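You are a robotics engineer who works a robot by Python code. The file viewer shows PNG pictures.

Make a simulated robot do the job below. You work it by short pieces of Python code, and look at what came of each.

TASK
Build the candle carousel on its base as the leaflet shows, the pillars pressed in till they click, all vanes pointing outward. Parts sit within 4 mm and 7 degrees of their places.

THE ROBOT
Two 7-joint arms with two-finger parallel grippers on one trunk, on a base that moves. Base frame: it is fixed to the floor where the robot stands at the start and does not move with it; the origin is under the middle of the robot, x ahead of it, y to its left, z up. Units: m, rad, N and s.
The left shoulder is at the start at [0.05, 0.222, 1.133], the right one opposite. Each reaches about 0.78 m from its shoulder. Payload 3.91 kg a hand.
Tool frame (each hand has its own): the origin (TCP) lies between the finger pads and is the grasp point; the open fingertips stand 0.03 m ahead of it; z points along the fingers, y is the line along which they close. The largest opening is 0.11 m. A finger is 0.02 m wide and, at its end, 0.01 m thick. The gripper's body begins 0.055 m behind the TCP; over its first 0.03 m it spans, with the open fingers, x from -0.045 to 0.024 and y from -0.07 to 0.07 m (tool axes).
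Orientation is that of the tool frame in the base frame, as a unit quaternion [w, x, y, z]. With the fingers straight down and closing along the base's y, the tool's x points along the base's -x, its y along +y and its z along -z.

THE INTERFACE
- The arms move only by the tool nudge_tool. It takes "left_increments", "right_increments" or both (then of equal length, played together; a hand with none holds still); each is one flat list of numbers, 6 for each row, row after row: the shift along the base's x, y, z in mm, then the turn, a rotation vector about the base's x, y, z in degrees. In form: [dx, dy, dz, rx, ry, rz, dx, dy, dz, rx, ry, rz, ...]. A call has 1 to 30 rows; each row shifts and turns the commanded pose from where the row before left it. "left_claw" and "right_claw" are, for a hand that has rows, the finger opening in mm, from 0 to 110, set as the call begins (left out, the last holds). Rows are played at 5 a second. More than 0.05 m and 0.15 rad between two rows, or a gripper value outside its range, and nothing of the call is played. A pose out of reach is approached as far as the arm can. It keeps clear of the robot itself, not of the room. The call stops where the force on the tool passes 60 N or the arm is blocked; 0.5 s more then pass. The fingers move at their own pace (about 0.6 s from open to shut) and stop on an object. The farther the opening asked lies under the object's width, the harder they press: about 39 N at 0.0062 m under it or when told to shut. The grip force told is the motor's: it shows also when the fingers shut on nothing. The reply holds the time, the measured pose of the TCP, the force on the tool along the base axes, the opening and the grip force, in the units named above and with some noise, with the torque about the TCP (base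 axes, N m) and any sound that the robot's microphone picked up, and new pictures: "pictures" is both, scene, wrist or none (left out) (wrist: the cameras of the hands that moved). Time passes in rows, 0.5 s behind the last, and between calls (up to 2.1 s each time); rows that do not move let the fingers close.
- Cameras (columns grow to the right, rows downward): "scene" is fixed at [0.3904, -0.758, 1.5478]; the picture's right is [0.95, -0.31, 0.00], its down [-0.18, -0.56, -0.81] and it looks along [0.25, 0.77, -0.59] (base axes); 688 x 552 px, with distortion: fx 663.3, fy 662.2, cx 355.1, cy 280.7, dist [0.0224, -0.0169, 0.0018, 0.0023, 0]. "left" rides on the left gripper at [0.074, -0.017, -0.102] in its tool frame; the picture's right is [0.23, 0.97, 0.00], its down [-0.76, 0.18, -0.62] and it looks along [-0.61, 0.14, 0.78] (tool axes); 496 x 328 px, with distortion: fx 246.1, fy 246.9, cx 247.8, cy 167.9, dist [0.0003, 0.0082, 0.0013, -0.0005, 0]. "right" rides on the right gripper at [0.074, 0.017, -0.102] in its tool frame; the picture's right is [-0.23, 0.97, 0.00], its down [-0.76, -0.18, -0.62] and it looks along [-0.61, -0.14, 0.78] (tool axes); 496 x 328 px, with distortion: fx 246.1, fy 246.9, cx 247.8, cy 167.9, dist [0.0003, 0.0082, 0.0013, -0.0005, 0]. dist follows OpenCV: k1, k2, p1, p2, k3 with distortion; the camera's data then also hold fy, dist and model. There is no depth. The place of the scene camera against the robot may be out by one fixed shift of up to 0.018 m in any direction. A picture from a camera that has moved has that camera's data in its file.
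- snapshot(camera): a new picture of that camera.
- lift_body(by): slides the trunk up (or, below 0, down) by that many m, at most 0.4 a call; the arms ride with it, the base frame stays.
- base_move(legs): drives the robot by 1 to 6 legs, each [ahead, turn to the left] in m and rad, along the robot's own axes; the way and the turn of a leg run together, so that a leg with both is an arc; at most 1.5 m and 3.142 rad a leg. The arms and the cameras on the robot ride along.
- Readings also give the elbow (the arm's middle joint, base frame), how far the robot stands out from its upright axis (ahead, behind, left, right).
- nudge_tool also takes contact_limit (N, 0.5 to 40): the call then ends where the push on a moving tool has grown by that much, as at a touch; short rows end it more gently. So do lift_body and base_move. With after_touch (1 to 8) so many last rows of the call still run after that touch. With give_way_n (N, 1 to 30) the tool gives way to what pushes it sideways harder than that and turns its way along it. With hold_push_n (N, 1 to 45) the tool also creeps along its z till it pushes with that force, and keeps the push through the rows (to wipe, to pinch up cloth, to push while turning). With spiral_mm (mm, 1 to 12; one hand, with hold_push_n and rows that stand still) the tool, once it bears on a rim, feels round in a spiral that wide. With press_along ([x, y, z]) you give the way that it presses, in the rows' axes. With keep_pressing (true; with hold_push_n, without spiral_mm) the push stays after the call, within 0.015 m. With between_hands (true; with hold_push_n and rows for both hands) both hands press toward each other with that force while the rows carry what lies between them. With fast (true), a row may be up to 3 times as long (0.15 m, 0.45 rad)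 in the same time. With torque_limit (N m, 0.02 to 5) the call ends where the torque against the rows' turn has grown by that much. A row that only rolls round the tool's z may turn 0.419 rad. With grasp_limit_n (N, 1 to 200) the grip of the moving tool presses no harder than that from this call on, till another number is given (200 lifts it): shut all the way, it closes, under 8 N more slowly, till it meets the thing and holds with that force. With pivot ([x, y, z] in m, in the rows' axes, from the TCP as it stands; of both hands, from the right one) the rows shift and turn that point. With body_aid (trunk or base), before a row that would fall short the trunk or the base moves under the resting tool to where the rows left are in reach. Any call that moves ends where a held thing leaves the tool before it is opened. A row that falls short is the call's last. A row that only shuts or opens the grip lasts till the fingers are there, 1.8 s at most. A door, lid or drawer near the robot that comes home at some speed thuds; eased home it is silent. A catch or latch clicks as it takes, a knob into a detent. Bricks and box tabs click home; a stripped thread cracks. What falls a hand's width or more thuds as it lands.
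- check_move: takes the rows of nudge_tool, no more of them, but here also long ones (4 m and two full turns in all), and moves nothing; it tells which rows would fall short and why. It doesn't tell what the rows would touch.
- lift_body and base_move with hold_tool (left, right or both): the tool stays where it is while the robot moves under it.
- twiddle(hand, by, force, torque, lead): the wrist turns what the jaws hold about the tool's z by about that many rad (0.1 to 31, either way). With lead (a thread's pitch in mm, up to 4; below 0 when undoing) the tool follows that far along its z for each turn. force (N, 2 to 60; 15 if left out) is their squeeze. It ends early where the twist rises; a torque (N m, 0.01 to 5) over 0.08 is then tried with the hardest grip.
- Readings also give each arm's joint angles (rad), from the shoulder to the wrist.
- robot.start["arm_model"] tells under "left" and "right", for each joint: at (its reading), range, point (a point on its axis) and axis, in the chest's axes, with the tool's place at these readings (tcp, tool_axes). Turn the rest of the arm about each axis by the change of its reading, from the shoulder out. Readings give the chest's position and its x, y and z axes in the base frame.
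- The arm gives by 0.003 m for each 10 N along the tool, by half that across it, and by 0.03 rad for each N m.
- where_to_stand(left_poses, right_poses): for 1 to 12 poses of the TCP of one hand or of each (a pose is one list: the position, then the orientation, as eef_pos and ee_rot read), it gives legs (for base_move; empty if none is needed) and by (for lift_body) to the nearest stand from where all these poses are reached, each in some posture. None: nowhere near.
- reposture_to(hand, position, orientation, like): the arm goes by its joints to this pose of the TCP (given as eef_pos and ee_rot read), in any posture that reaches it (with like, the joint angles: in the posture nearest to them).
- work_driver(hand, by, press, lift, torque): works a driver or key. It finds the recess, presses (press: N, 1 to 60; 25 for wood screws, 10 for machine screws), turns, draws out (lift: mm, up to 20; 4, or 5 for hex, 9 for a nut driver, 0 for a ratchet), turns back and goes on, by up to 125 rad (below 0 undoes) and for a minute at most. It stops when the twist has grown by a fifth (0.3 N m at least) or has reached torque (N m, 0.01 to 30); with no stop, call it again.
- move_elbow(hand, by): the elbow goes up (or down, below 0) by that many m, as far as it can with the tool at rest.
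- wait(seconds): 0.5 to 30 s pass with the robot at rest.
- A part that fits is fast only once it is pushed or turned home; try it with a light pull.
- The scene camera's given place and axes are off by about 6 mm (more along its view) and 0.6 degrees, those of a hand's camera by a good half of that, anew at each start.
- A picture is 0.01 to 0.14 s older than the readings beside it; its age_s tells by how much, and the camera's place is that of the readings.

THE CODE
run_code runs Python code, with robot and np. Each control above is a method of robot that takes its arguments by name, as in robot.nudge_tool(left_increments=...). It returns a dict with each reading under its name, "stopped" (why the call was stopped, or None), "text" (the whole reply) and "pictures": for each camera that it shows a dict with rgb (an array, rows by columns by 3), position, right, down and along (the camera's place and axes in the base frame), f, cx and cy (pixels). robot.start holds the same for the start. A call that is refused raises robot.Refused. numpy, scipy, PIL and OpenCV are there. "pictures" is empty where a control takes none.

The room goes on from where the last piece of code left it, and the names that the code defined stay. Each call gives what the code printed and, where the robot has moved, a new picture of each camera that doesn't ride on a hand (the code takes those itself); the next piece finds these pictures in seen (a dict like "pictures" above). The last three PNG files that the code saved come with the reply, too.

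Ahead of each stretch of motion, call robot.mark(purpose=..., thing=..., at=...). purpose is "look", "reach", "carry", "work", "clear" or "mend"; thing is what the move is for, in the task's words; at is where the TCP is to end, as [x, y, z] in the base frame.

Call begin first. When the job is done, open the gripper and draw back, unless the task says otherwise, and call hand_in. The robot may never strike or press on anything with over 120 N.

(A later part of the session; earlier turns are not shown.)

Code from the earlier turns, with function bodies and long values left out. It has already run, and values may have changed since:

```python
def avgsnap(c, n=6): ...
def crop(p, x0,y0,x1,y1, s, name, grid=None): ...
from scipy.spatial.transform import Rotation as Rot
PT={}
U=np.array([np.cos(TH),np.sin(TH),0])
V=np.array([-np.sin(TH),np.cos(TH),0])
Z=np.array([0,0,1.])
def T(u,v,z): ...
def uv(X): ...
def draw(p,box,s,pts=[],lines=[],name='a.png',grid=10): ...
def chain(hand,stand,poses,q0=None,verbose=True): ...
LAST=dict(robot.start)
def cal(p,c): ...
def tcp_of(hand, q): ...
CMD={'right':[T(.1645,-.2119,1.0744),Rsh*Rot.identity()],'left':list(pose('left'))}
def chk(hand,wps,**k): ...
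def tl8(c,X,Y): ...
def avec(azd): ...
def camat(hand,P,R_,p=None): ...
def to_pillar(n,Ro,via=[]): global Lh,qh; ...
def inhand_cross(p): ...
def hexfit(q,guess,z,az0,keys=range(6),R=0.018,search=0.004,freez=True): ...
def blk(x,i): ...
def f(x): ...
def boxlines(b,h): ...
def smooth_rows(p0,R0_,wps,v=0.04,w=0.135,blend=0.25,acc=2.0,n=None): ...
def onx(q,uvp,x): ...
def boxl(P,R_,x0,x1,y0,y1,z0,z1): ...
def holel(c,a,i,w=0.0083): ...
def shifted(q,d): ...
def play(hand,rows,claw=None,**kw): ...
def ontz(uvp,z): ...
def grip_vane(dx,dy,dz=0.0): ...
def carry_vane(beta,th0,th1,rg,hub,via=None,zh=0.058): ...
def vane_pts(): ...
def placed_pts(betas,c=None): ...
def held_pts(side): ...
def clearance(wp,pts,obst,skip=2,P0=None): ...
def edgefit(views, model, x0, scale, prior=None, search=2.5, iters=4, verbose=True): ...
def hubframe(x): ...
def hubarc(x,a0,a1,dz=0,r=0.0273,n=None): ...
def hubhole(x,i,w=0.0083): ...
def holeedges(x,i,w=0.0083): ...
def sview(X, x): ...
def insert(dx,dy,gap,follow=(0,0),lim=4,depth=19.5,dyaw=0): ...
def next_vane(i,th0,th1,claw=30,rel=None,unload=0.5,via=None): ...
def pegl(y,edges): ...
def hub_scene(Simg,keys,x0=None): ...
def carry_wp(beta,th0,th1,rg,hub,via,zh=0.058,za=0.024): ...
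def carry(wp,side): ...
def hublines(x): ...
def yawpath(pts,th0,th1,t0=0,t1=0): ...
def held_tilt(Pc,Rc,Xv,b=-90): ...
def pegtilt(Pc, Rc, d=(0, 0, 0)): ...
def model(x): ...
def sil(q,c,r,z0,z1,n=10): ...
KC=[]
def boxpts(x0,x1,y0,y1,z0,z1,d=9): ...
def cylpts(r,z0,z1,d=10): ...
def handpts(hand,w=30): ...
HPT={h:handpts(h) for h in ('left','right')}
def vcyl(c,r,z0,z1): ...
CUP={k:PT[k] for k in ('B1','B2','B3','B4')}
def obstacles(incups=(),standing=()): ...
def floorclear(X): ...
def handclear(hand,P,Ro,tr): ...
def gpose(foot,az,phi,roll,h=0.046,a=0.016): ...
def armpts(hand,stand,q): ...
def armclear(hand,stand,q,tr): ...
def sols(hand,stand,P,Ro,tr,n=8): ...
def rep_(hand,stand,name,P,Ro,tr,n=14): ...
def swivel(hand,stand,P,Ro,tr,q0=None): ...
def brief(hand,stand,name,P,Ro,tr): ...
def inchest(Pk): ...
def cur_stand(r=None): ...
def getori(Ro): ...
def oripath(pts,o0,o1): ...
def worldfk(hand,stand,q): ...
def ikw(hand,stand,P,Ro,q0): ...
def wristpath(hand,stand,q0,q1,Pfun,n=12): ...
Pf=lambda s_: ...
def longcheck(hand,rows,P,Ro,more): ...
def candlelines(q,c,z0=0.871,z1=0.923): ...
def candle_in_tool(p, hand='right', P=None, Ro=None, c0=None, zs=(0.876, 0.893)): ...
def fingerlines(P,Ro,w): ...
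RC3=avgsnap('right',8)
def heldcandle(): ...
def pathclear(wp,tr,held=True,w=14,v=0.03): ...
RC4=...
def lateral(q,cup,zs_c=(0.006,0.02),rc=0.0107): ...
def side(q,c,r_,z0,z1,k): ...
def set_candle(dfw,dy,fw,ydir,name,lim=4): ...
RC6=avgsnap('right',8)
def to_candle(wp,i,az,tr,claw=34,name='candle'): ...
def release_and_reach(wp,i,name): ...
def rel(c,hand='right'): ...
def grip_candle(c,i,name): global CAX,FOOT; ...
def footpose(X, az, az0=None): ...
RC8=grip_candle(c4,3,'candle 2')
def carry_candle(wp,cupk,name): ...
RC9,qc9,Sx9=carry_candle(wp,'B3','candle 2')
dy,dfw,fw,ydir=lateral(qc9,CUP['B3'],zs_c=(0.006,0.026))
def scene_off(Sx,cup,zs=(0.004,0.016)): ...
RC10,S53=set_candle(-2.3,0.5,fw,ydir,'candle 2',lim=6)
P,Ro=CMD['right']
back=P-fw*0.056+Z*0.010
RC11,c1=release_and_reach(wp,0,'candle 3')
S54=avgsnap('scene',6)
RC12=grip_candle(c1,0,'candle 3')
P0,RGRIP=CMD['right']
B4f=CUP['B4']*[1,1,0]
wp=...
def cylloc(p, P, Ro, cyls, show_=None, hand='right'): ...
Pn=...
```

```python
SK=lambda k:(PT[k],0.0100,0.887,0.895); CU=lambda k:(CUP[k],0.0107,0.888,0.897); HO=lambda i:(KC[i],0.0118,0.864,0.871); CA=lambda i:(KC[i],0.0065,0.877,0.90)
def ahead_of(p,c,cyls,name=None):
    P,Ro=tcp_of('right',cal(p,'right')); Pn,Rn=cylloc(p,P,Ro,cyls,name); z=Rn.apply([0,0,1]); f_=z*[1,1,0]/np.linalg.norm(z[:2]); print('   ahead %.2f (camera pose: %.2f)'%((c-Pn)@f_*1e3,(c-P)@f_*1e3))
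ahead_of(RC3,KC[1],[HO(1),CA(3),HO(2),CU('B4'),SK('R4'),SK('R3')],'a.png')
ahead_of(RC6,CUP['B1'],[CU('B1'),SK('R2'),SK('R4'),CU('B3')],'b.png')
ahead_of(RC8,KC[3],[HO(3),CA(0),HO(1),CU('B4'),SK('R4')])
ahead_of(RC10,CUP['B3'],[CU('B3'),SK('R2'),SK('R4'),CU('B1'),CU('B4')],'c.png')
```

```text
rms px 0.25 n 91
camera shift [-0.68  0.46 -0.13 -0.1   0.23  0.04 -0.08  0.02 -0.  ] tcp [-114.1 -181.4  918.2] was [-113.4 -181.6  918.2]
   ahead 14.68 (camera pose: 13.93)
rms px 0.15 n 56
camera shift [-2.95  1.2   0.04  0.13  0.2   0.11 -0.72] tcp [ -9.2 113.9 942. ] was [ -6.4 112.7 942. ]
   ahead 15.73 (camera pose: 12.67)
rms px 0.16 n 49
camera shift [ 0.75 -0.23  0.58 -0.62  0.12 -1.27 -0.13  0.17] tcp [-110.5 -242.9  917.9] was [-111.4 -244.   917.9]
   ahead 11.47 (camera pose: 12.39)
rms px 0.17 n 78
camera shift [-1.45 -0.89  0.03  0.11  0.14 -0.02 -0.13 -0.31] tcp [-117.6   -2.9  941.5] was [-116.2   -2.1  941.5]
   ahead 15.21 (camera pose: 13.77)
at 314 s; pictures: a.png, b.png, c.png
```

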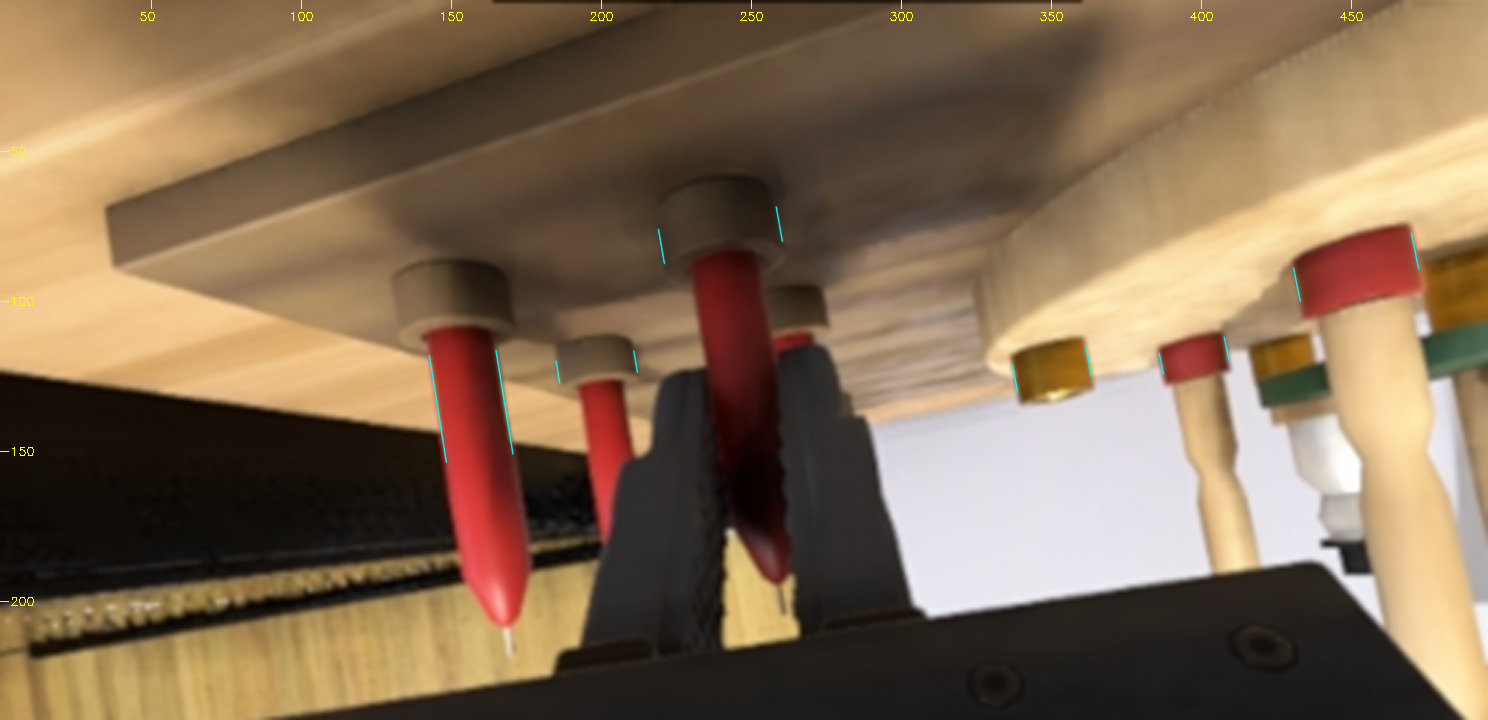

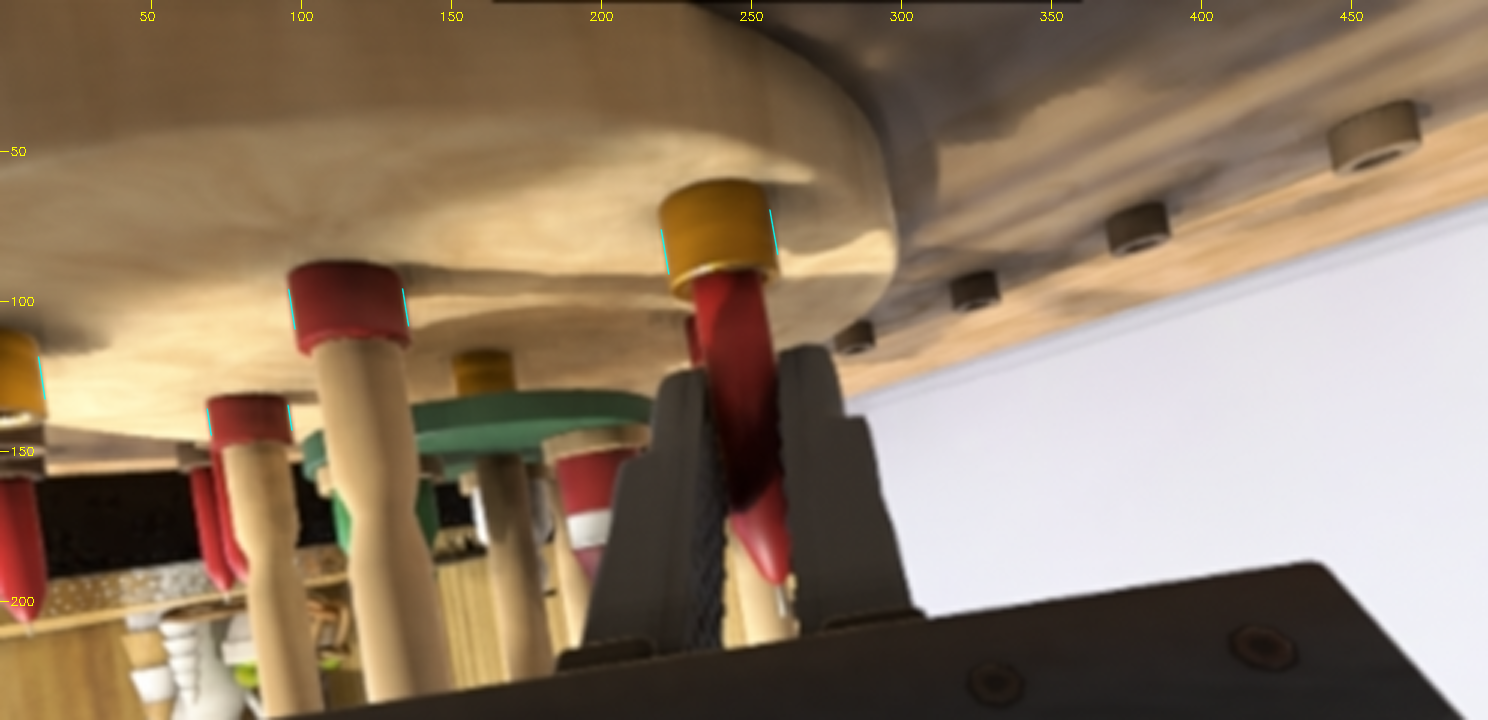

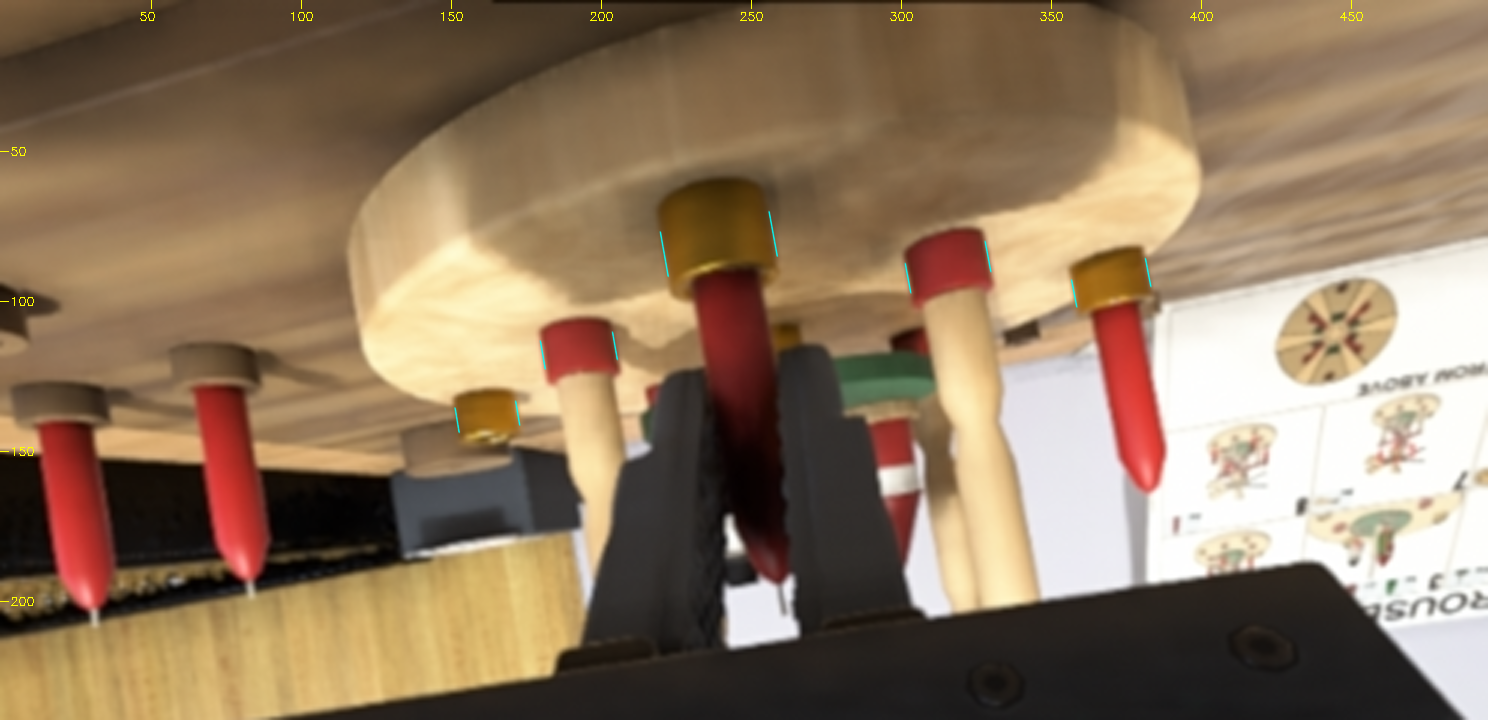

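```python
azp=45
wp=[(P0+Z*0.024,None,0.010),(*footpose(T(-0.028,-0.178,0.915),10),0.025),footpose(T(-0.012,-0.14,0.922),azp-8),(*footpose(B4f+Z*0.918,azp),0.02),(*footpose(B4f+Z*0.908,azp),0.01)]
RC13,qc13,Sx13=carry_candle(wp,'B4','candle 3')
dy,dfw,fw,ydir=lateral(qc13,CUP['B4'],zs_c=(0.006,0.026))
ahead_of(RC13,CUP['B4'],[CU('B4'),SK('R4'),SK('R2'),CU('B3'),CU('B2')],'b.png')
for p_,k_,cy in [(RC4,'B1',[CU('B1'),SK('R2'),SK('R4')]),(RC9,'B3',[CU('B3'),SK('R2'),SK('R4'),CU('B1'),CU('B4')])]: ahead_of(p_,CUP[k_],cy)
```

```text
t 316.2 stopped: None
  right uvz [-0.0075 -0.1178  0.9645] F [0.6, 0.3, 0.0] T [-0.01, 0.0, 0.03] w 0.0129 gf 22.9 q [1.3, 0.85, -1.454, 0.984, 2.215, -0.813, -1.059]
  >> ["right joints allow a turn about the tool's z of: [4.363, -1.92]"]
  off mm [-2.1  1.4 -0.1] deg [0.02 0.12 0.14]
elbow [-0.3949 -0.2273  1.1379]
fused [  -7.7 -117.5  964. ]
cup [ 0.1  10.65] candle [-0.09  6.59] -> side -2.73  ahead(model) 0.41  foot z 907.4
rms px 0.33 n 62
camera shift [-0.29 -2.22  0.12  0.08  0.09  0.07 -1.3   0.45] tcp [  -9.  -118.8  963.3] was [  -8.5 -116.8  963.3]
   ahead 16.13 (camera pose: 14.37)
rms px 0.12 n 48
camera shift [-1.79  0.9   0.15  0.17  0.24  0.04] tcp [-10.2 113.7 969.3] was [ -8.6 112.6 969.3]
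   ahead 16.33 (camera pose: 14.41)
rms px 0.21 n 78
camera shift [-2.06 -0.65  0.08  0.1   0.11 -0.01  0.02 -0.22] tcp [-114.8   -4.1  965.4] was [-112.7   -3.7  965.4]
   ahead 12.35 (camera pose: 10.31)
at 316 s; pictures: scene, a.png, c.png, b.png
```

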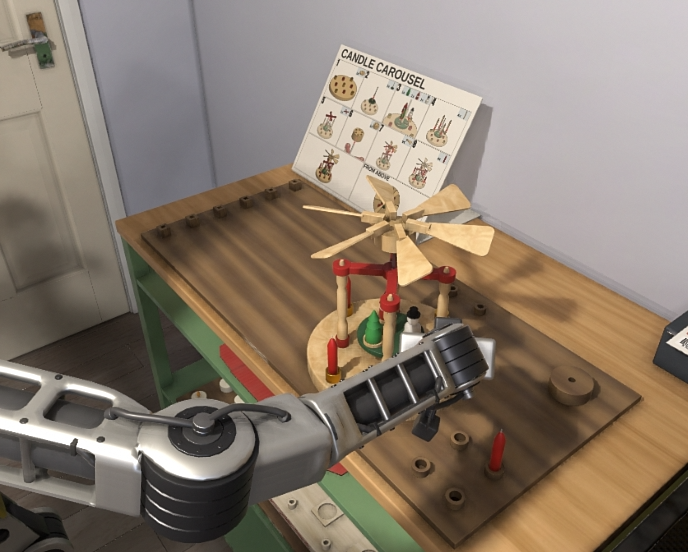

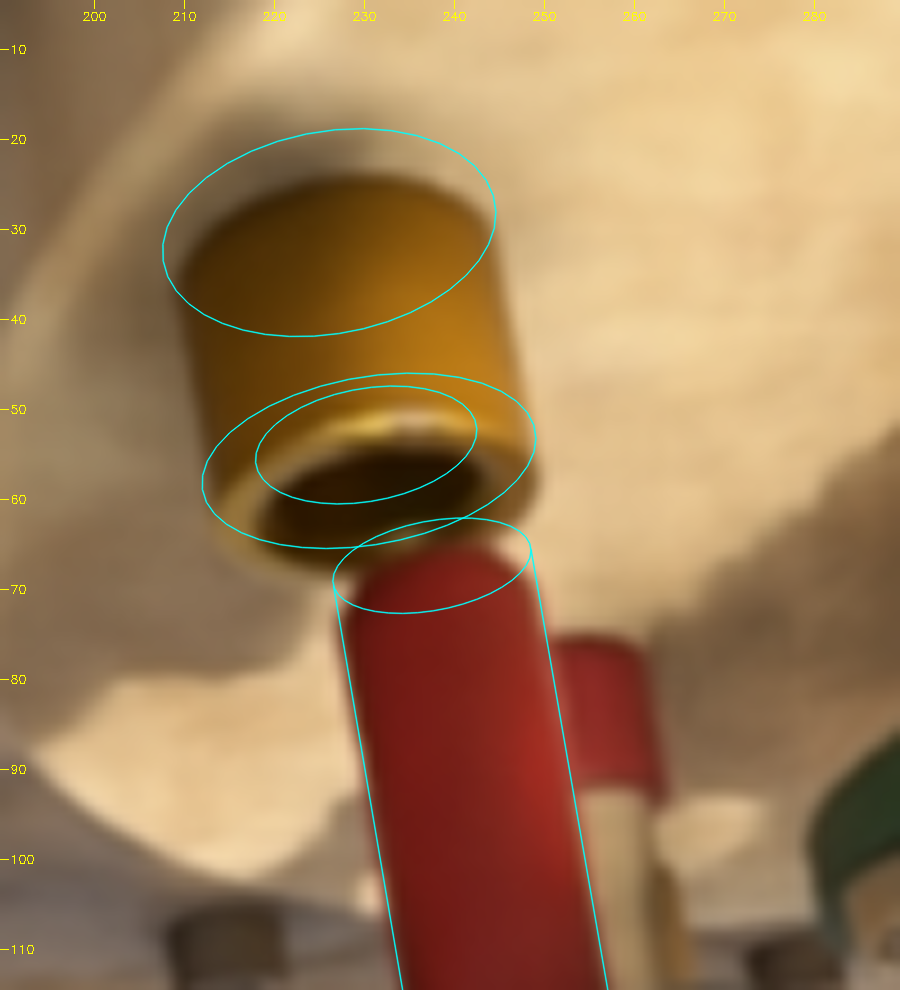

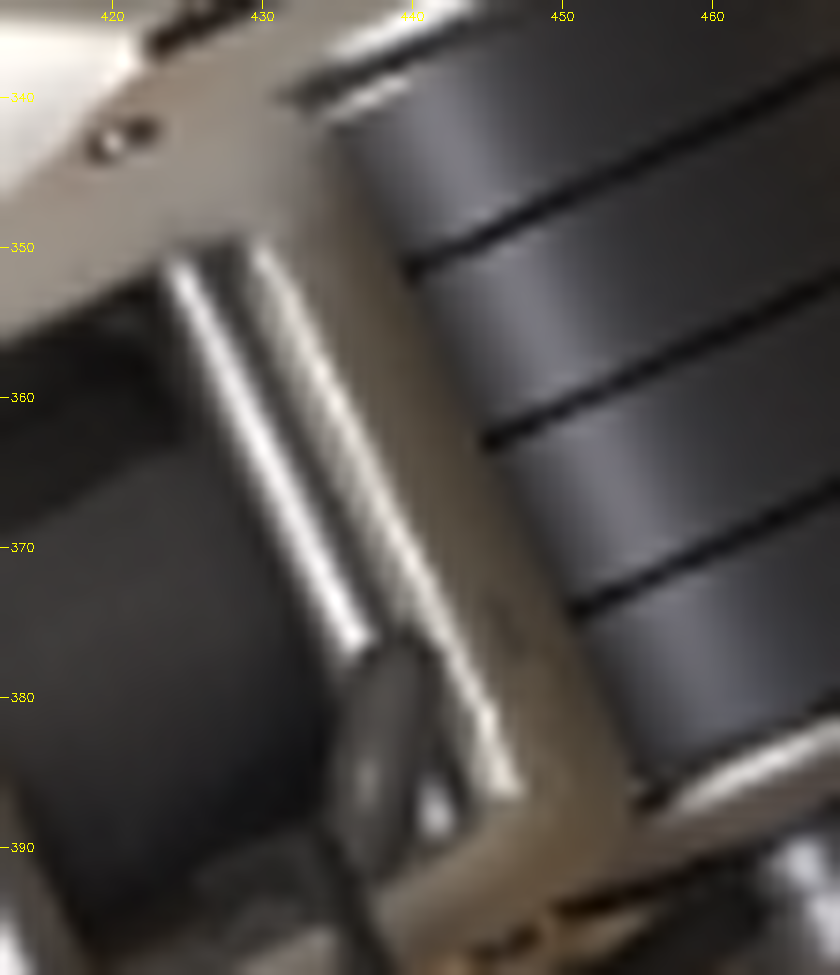

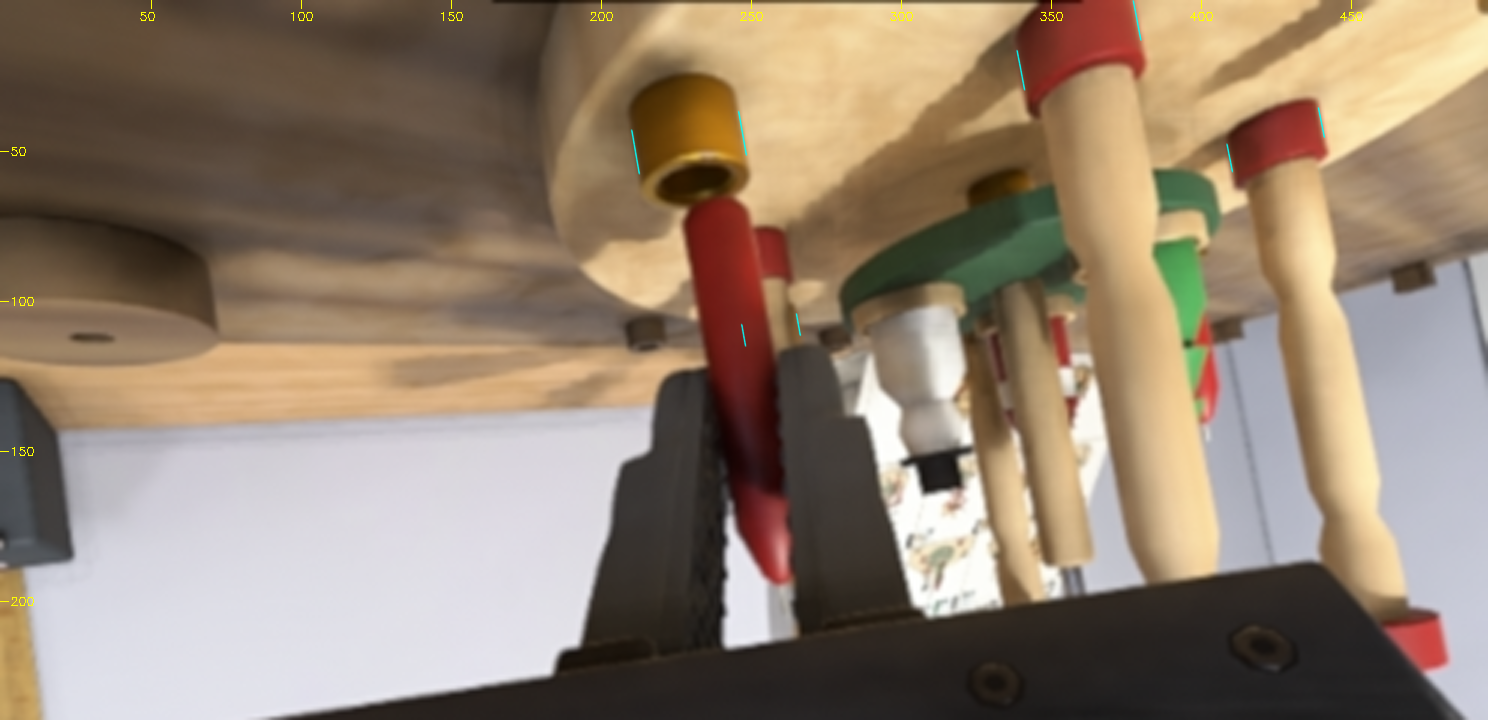

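```python
ahead_of(RC13,CUP['B4'],[CU('B4'),SK('R4'),SK('R2')])
RC14,S55=set_candle(-0.3,-2.7,fw,ydir,'candle 3',lim=6)
crop(RC14,170,10,330,210,5,'a.png',10)
```

```text
rms px 0.14 n 48
camera shift [-0.3  -2.23  0.12  0.1   0.1   0.07] tcp [  -9.  -118.8  963.3] was [  -8.5 -116.8  963.3]
   ahead 16.14 (camera pose: 14.37)
t 318.8 stopped: stopped in row 10 (right hand): the force on the tool changed by as much as was asked; the commanded pose now lies on the row's line, as far along as the tool got
  right uvz [-0.004  -0.1208  0.9415] F [-3.3, 1.0, 2.6] T [0.09, 0.11, 0.06] w 0.0129 gf 22.7 q [1.243, 0.806, -1.428, 0.899, 2.248, -0.813, -1.145]
  >> ["right joints allow a turn about the tool's z of: [4.363, -1.92]", "stopped in row 10 (right hand): the force on the tool changed by as much as was asked; the commanded pose now lies on the row's line, as far along as the tool got"]
  off mm [ 2.1 -1.1  4.4] deg [0.02 0.16 0.11]
foot z 884.9
at 319 s; pictures: scene, a.png
```

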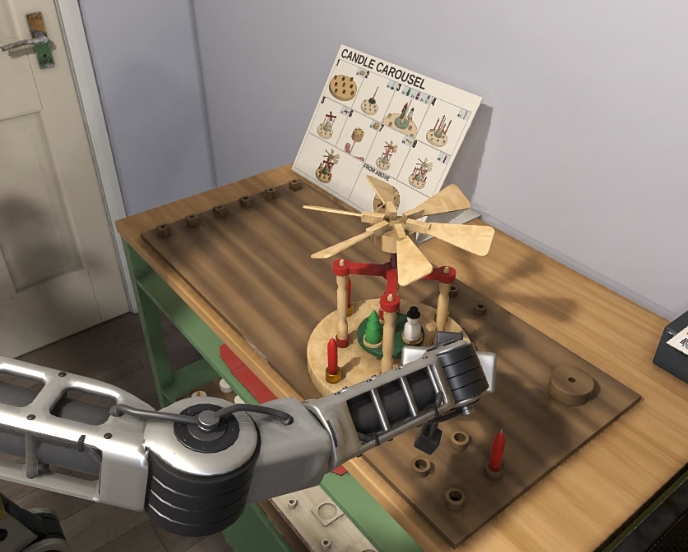

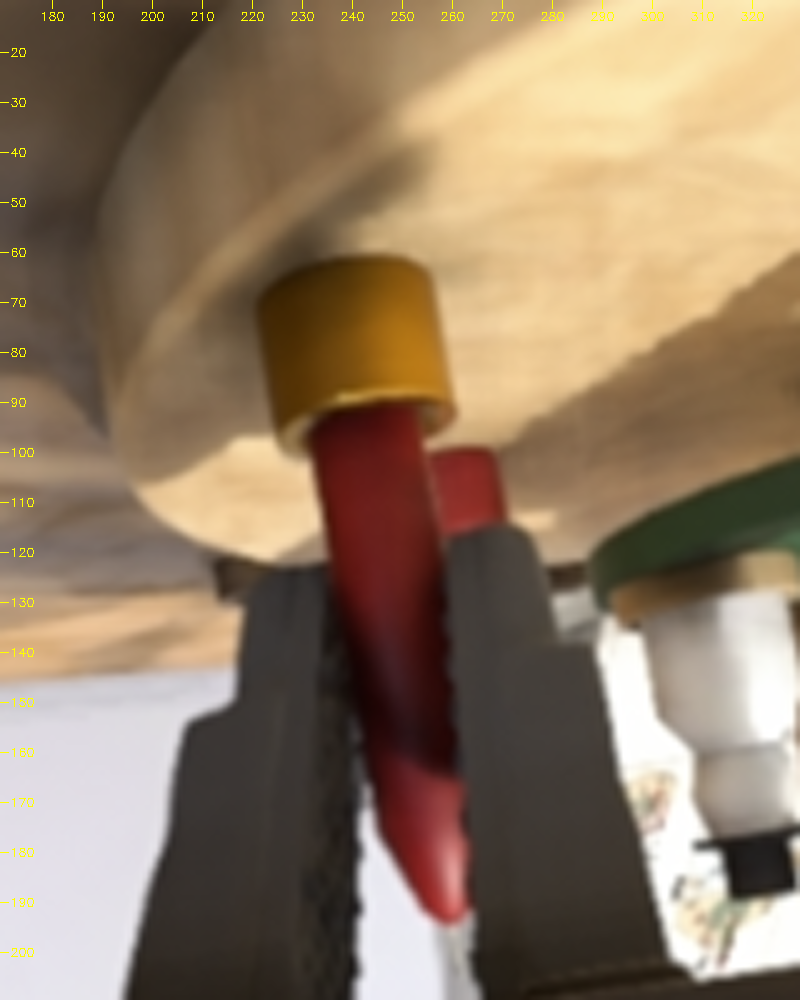

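```python
P,Ro=CMD['right']; back=P-fw*0.055+Z*0.016
tr3=obstacles(('B1','B3','B4'),(2,))
for azk in (25,):
    wp=to_candle([(back,None,0.016),gpose(T(-0.085,-0.215,0.905),35,50,0)],2,azk,tr3)
ST2=(-0.475,0.03,38,1.19)
def to_stand(P,Ro,sa,sb):   # the same pose relative to the trunk, at another stand
    Rz=Rot.from_rotvec(Z*np.radians(sb[2]-sa[2])); return T(sb[0],sb[1],0)+Rz.apply(P-T(sa[0],sa[1],0)),Rz*Ro
qn=np.array(LAST['right_joint angles']); ST1=cur_stand()
for (cu,cv,caz) in [(-0.02,-0.25,85),(0.0,-0.26,95),(0.02,-0.25,105)]:
    Pc2,Rc2=gpose(T(cu,cv,0.95),caz,50,0); Pc1,Rc1=to_stand(Pc2,Rc2,ST2,ST1); print('carry at stand 1',np.round(uv(Pc1),3),getori(Rc1))
    q=chain('right',ST1,[('K3',*gpose(KC[2]+Z*0.8615,25,50,0)),('up',*gpose(T(-0.06,-0.25,0.95),28,50,0)),('carry',Pc1,Rc1)],qn)
    q=chain('right',ST2,[('mid',*gpose(T(0.13,-0.17,0.935),112,50,0)),('B2',*gpose(CUP['B2']*[1,1,0]+Z*0.907,124,50,0))],q); print(armclear('right',ST2,q,tr3))
brief('right',ST2,'B2',*gpose(CUP['B2']*[1,1,0]+Z*0.907,124,50,0),tr3)
brief('right',ST2,'B2 58',*gpose(CUP['B2']*[1,1,0]+Z*0.907,122,58,0),tr3)
```

```text
13 rows: every row is in reach
hand [ 9  9 15 28 36 27 19 22 23 13 11 11 11]
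candle [0 0 0 0 0 0 0 0 0 0 0 0 0]
arm [ 71  82  96 110 132 149 138 119 107 103 102 103 103] [ 1.15  1.04 -1.44  0.99  2.28 -0.6  -1.03]
carry at stand 1 [-0.471 -0.303  1.006] [44.7 50.  -0. ]
  K3         err 0.0/0.0 [ 1.15  1.04 -1.43  0.99  2.27 -0.6  -1.02] [-0.44 -0.26  1.13]
  up         err 0.0/0.0 [ 1.33  1.23 -1.46  1.22  2.16 -0.74 -0.86] [-0.48 -0.29  1.17]
  carry      err 0.0/0.1 [ 1.29  2.32 -1.76  1.78  2.64 -1.18 -1.81] [-0.78 -0.23  1.24]
  mid        err 0.0/0.0 [ 1.31  1.53 -1.6   1.    2.55 -1.61 -1.93] [-0.09 -0.33  1.18]
  B2         err 0.0/0.0 [ 1.33  1.26 -1.6   1.18  2.49 -1.41 -1.79] [-0.04 -0.27  1.16]
(np.float64(0.03459057667427458), np.float64(0.3334522932772351))
carry at stand 1 [-0.461 -0.324  1.006] [54.7 50.  -0. ]
  K3         err 0.0/0.0 [ 1.15  1.04 -1.43  0.99  2.27 -0.6  -1.02] [-0.44 -0.26  1.13]
  up         err 0.0/0.0 [ 1.33  1.23 -1.46  1.22  2.16 -0.74 -0.86] [-0.48 -0.29  1.17]
  carry      err 0.0/0.1 [ 1.22  2.16 -1.71  1.58  2.68 -1.34 -1.94] [-0.74 -0.26  1.24]
  mid        err 0.0/0.0 [ 1.24  1.53 -1.52  1.    2.55 -1.61 -1.93] [-0.09 -0.33  1.18]
  B2         err 0.0/0.0 [ 1.27  1.26 -1.52  1.18  2.46 -1.42 -1.78] [-0.05 -0.27  1.16]
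(np.float64(0.03487252602809644), np.float64(0.3330768288104467))
carry at stand 1 [-0.437 -0.331  1.006] [64.7 50.   0. ]
  K3         err 0.0/0.0 [ 1.15  1.04 -1.43  0.99  2.27 -0.6  -1.02] [-0.44 -0.26  1.13]
  up         err 0.0/0.0 [ 1.33  1.23 -1.46  1.22  2.16 -0.74 -0.86] [-0.48 -0.29  1.17]
  carry      err 0.0/0.0 [ 1.16  2.01 -1.63  1.45  2.67 -1.47 -2.02] [-0.7  -0.28  1.24]
  mid        err 0.0/0.0 [ 1.19  1.53 -1.47  1.    2.54 -1.61 -1.93] [-0.09 -0.33  1.18]
  B2         err 0.0/0.0 [ 1.23  1.26 -1.46  1.18  2.44 -1.43 -1.77] [-0.05 -0.27  1.16]
(np.float64(0.035063486593272866), np.float64(0.3327670140033097))
   B2 h18 1.22:30 1.19:32 1.16:34 1.13:34 1.10:30 1.05:23 [ 0.98  1.24 -1.1   1.18 -0.83  1.49  1.44]
   B2 58 h24 1.21:37 1.18:43 1.15:44 1.13:44 1.10:42 1.05:38 1.01:31 [ 0.94  1.23 -1.12  1.11 -0.67  1.5   1.35]
at 319 s; pictures: scene
```

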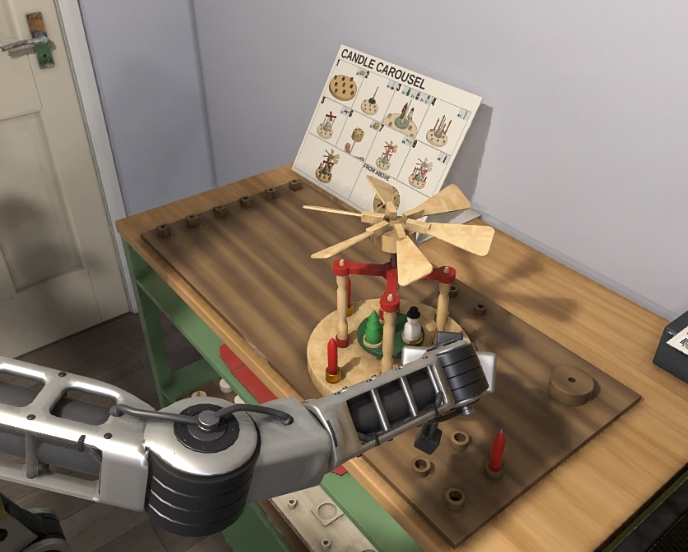

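```python
PHI4=56; azk=25
Pg,Rg=gpose(KC[2]+Z*0.8615,azk,PHI4,0,h=0.047)
P,Ro=CMD['right']; back=P-fw*0.055+Z*0.018
wp=[(back,None,0.016),gpose(T(-0.092,-0.215,0.912),35,53,0),(Pg-avec(azk)*0.055+Z*0.022,Rg),(Pg-avec(azk)*0.022+Z*0.006,Rg,0.02),(Pg,Rg,0.012)]
ok=chk('right',wp,v=0.035); pathclear(wp,tr3,held=False,w=34,v=0.035); print('floor',floorclear(Pg+Rg.apply(HPT['right'])))
if ok:
    RC15,c3=release_and_reach(wp,2,'candle 4')
    S56=avgsnap('scene',6); crop(S56,290,230,480,430,5,'c.png',10); crop(RC15,0,0,496,240,3,'b.png',50)
```

```text
14 rows: every row is in reach
hand [ 9  9 14 26 38 31 29 24 29 22 12 11 11 11]
candle [0 0 0 0 0 0 0 0 0 0 0 0 0 0]
arm [ 71  81  94 108 128 150 140 121  98  89  86  86  87  87] [ 1.06  1.05 -1.36  1.    2.45 -0.55 -1.22]
floor 0.027766219478952414
t 319.8 stopped: None
  right uvz [-0.0048 -0.1221  0.9413] F [0.3, 0.5, -0.1] T [0.02, 0.0, 0.03] w 0.034 gf 0.0 q [1.241, 0.803, -1.426, 0.89, 2.25, -0.815, -1.15]
  >> ["right joints allow a turn about the tool's z of: [4.363, -1.92]"]
t 323.1 stopped: None
  right uvz [-0.0415 -0.2473  0.917 ] F [0.2, 0.0, 0.1] T [0.0, -0.02, -0.02] w 0.034 gf 0.1 q [1.047, 1.042, -1.328, 0.983, 2.417, -0.564, -1.206]
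  >> ["right joints allow a turn about the tool's z of: [4.363, -1.92]"]
  off mm [-0.3  0.4 -0.4] deg [-0.59 -0.16  0.08]
fused [ -41.9 -246.9  916.8]
rms px 0.08 n 22
shift [-0.41  6.64]
candle ahead, side, tcp z [ 13.56  -1.39 916.77]
at 323 s; pictures: scene, a.png, c.png, b.png
```

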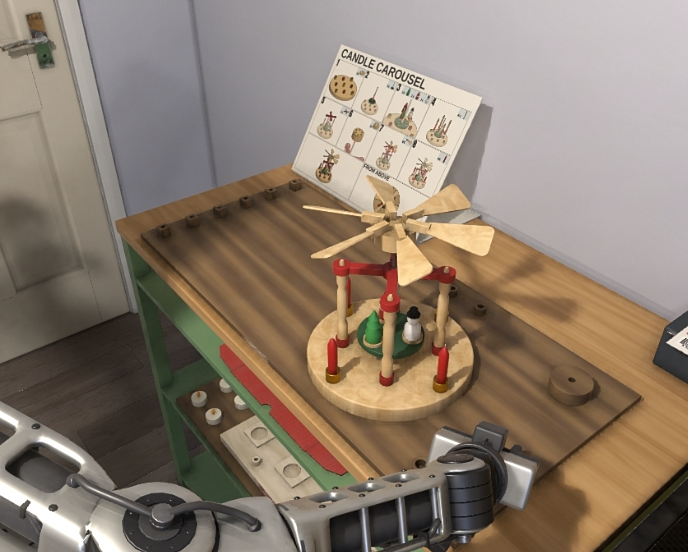

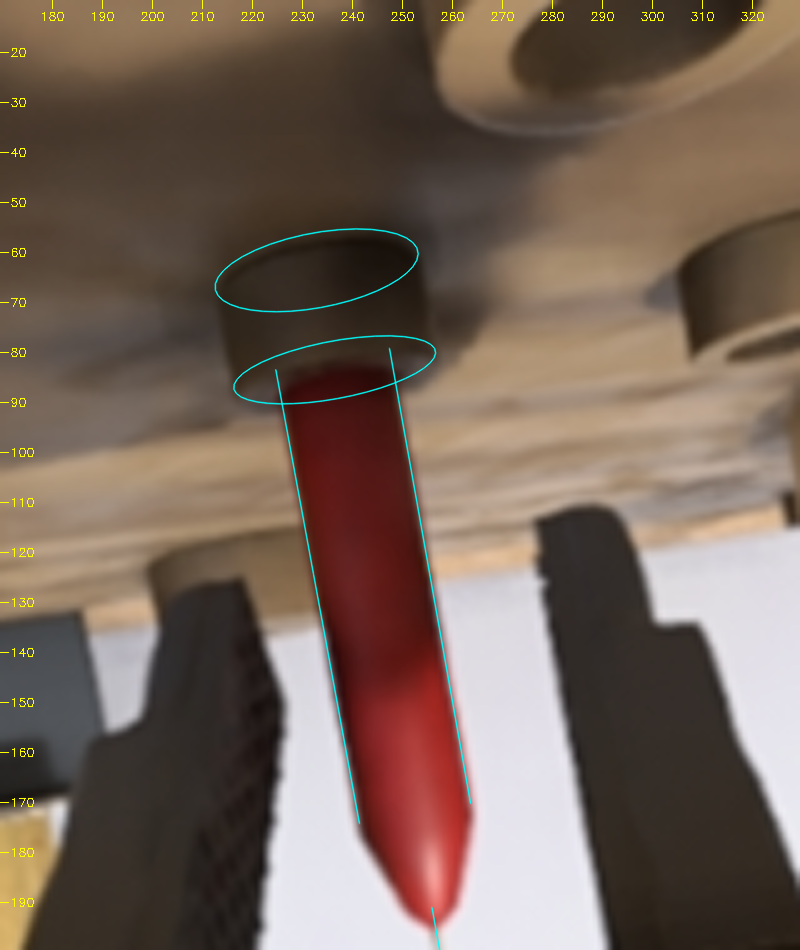

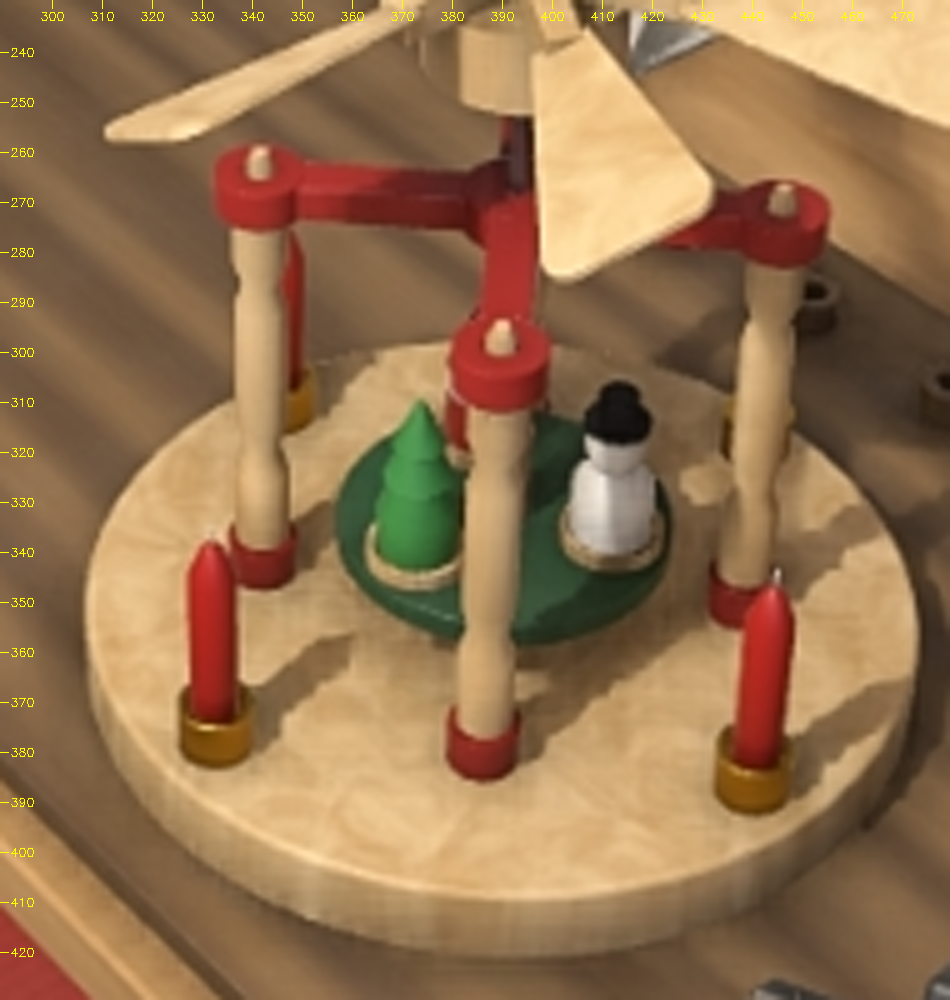

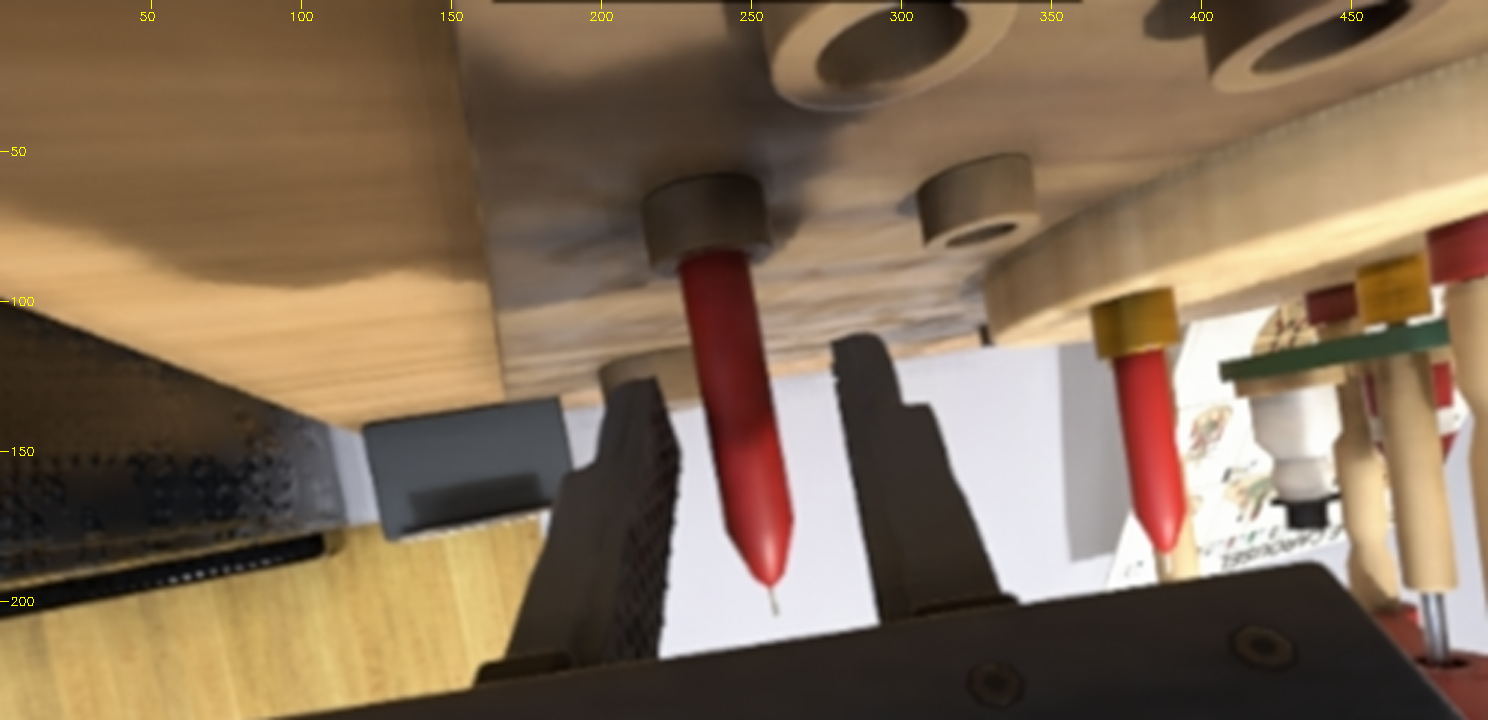

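```python
import inspect
print(rel(c3), uv(c3), uv(KC[2]), uv(CMD['right'][0]), getori(CMD['right'][1]))
print(ST1,ST2,cur_stand())
```

```text
[ 13.56  -1.39 916.77] [-0.029  -0.2424  0.    ] [-0.0292 -0.2421  0.    ] [-0.0419 -0.2469  0.9168] [24.8 55.8 -0.5]
(np.float64(-0.6282201377305057), np.float64(0.21396873298182859), np.float64(-2.3080547763005743), 1.1953) (-0.475, 0.03, 38, 1.19) (np.float64(-0.6282201377305057), np.float64(0.21396873298182859), np.float64(-2.3080547763005743), 1.1949)
at 323 s; pictures: none, as the robot has not moved
```

```python
RC16=grip_candle(c3,2,'candle 4'); P0,RGRIP=CMD['right']; P0=P0.copy()
print(getori(RGRIP))
```

```text
[ 13.56  -1.39 916.77]
t 324.7 stopped: None
  right uvz [-0.0409 -0.2487  0.9157] F [0.6, 0.3, -0.9] T [-0.01, -0.02, 0.02] w 0.0126 gf 23.0 q [1.037, 1.037, -1.312, 0.969, 2.431, -0.569, -1.223]
  >> ["right joints allow a turn about the tool's z of: [4.363, -1.92]"]
fused [ -41.2 -248.   915.6]
rms px 0.14 n 22
shift [-0.33  6.63]
[ 13.45  -0.04 915.57]
[37.3603  0.2167 41.3405]
[24.9 56.1 -0.4]
at 325 s; pictures: scene, a.png
```

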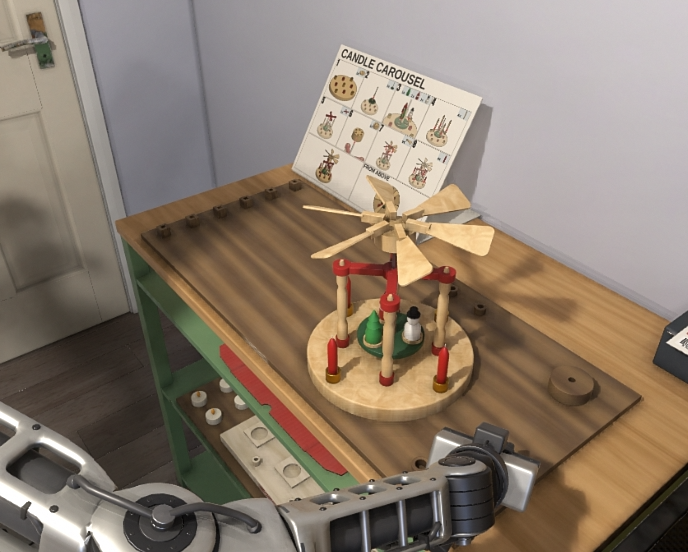

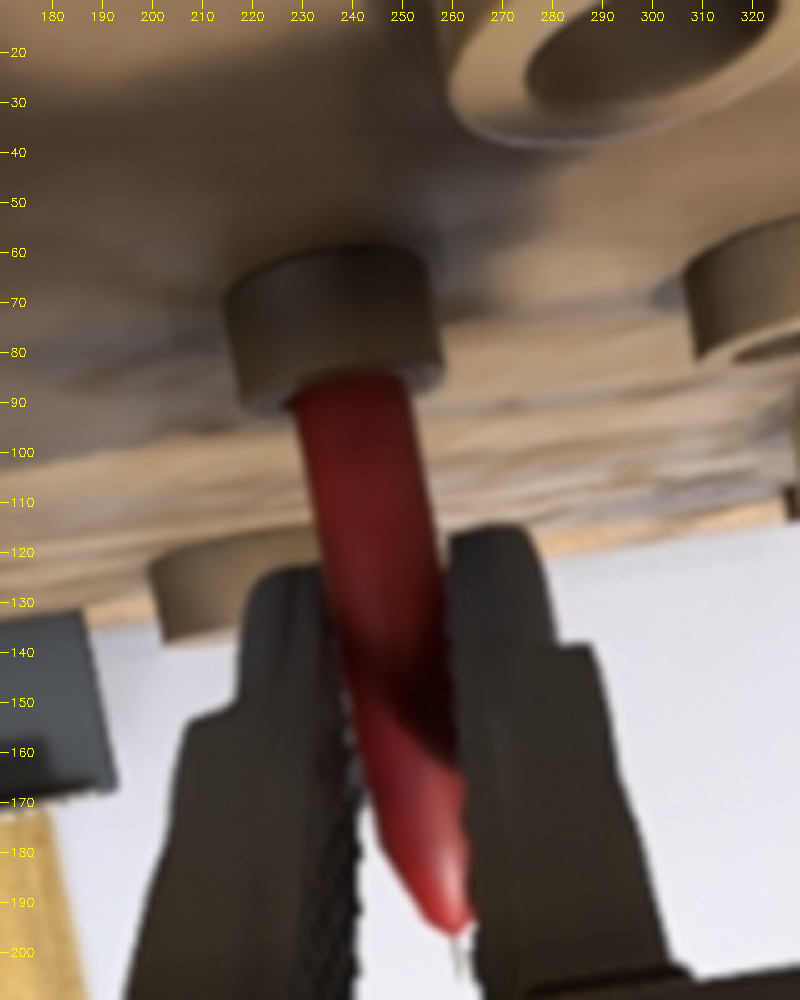

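```python
tr4=obstacles(('B1','B3','B4'),())
ST1=cur_stand()
Pc2,Rc2=footpose(T(0.01,-0.255,0.95),100)
Pc1,Rc1=to_stand(Pc2,Rc2,ST2,ST1)
print(uv(Pc2),getori(Rc2),uv(Pc1),getori(Rc1))
Pm,Rm=footpose(T(-0.10,-0.262,0.935),30)
wpC=[(P0+Z*0.024,None,0.010),(Pm,Rm,0.03),(Pc1,Rc1,0.045)]
chk('right',wpC,v=0.045); pathclear(wpC,tr4)
# sweep during the drive
du,dv=ST2[0]-ST1[0],ST2[1]-ST1[1]; hd=np.degrees(np.arctan2(dv,du)); L=np.hypot(du,dv); print(hd,L)
print(LAST['text'])
```

```text
[ 0.0123 -0.2682  1.0041] [100.   56.1  -0.4] [-0.4495 -0.3287  1.0041] [59.7 56.1 -0.4]
15 rows: every row is in reach
hand [ 28  36  46  60  77  77  72  62  68  89  95 115 143 167 175]
candle [112 112 113 119 133 151 172 197 226 259 294 332 371 400 410]
arm [ 87  93 101 109 119 129 133 135 145 163 185 210 237 258 265] [ 1.16  2.05 -1.73  1.44  2.81 -1.46 -2.09]
-50.21044913902138 0.23941784670549202
t: 324.7
left_eef_pos: [-0.101, 0.4366, 1.0003]
left_ee_rot: [0.002, 0.952, -0.306, -0.001]
left_ft_force: [-0.9, -0.3, 0.7]
left_mean force: [0.04, 0.01, -0.04]
left_ft_torque: [-0.03, -0.05, 0.0]
left_grip_width: 0.0156
left_finger_force: 0.0
left_joint angles: [1.044, 2.546, -1.55, 2.119, -1.326, 1.115, -1.419]
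left_elbow: [-0.267, 0.2368, 1.3123]
right_eef_pos: [0.7199, -0.3272, 0.9157]
right_ee_rot: [0.434, -0.345, 0.812, 0.182]
right_ft_force: [0.6, 0.3, -0.9]
right_mean force: [-0.05, -0.08, 0.04]
right_ft_torque: [-0.01, -0.02, 0.02]
right_grip_width: 0.0126
right_finger_force: 23.0
right_joint angles: [1.037, 1.037, -1.312, 0.969, 2.431, -0.569, -1.223]
right_elbow: [0.3371, -0.4836, 1.1129]
right joints allow a turn about the tool's z of: [4.363, -1.92]
trunk travel left (down, up): [-0.438, 0.045]
robot x, y, heading: [0.007, -0.102, 0.321]
stands out: [0.642, 0.293, 0.595, 0.569]
chest position: [0.0058, -0.1007, 1.1949]
chest axes: [[0.9491, 0.315, 0.0], [-0.315, 0.9491, 0.0], [0.0, 0.0, 1.0]]
at 325 s; pictures: scene
```

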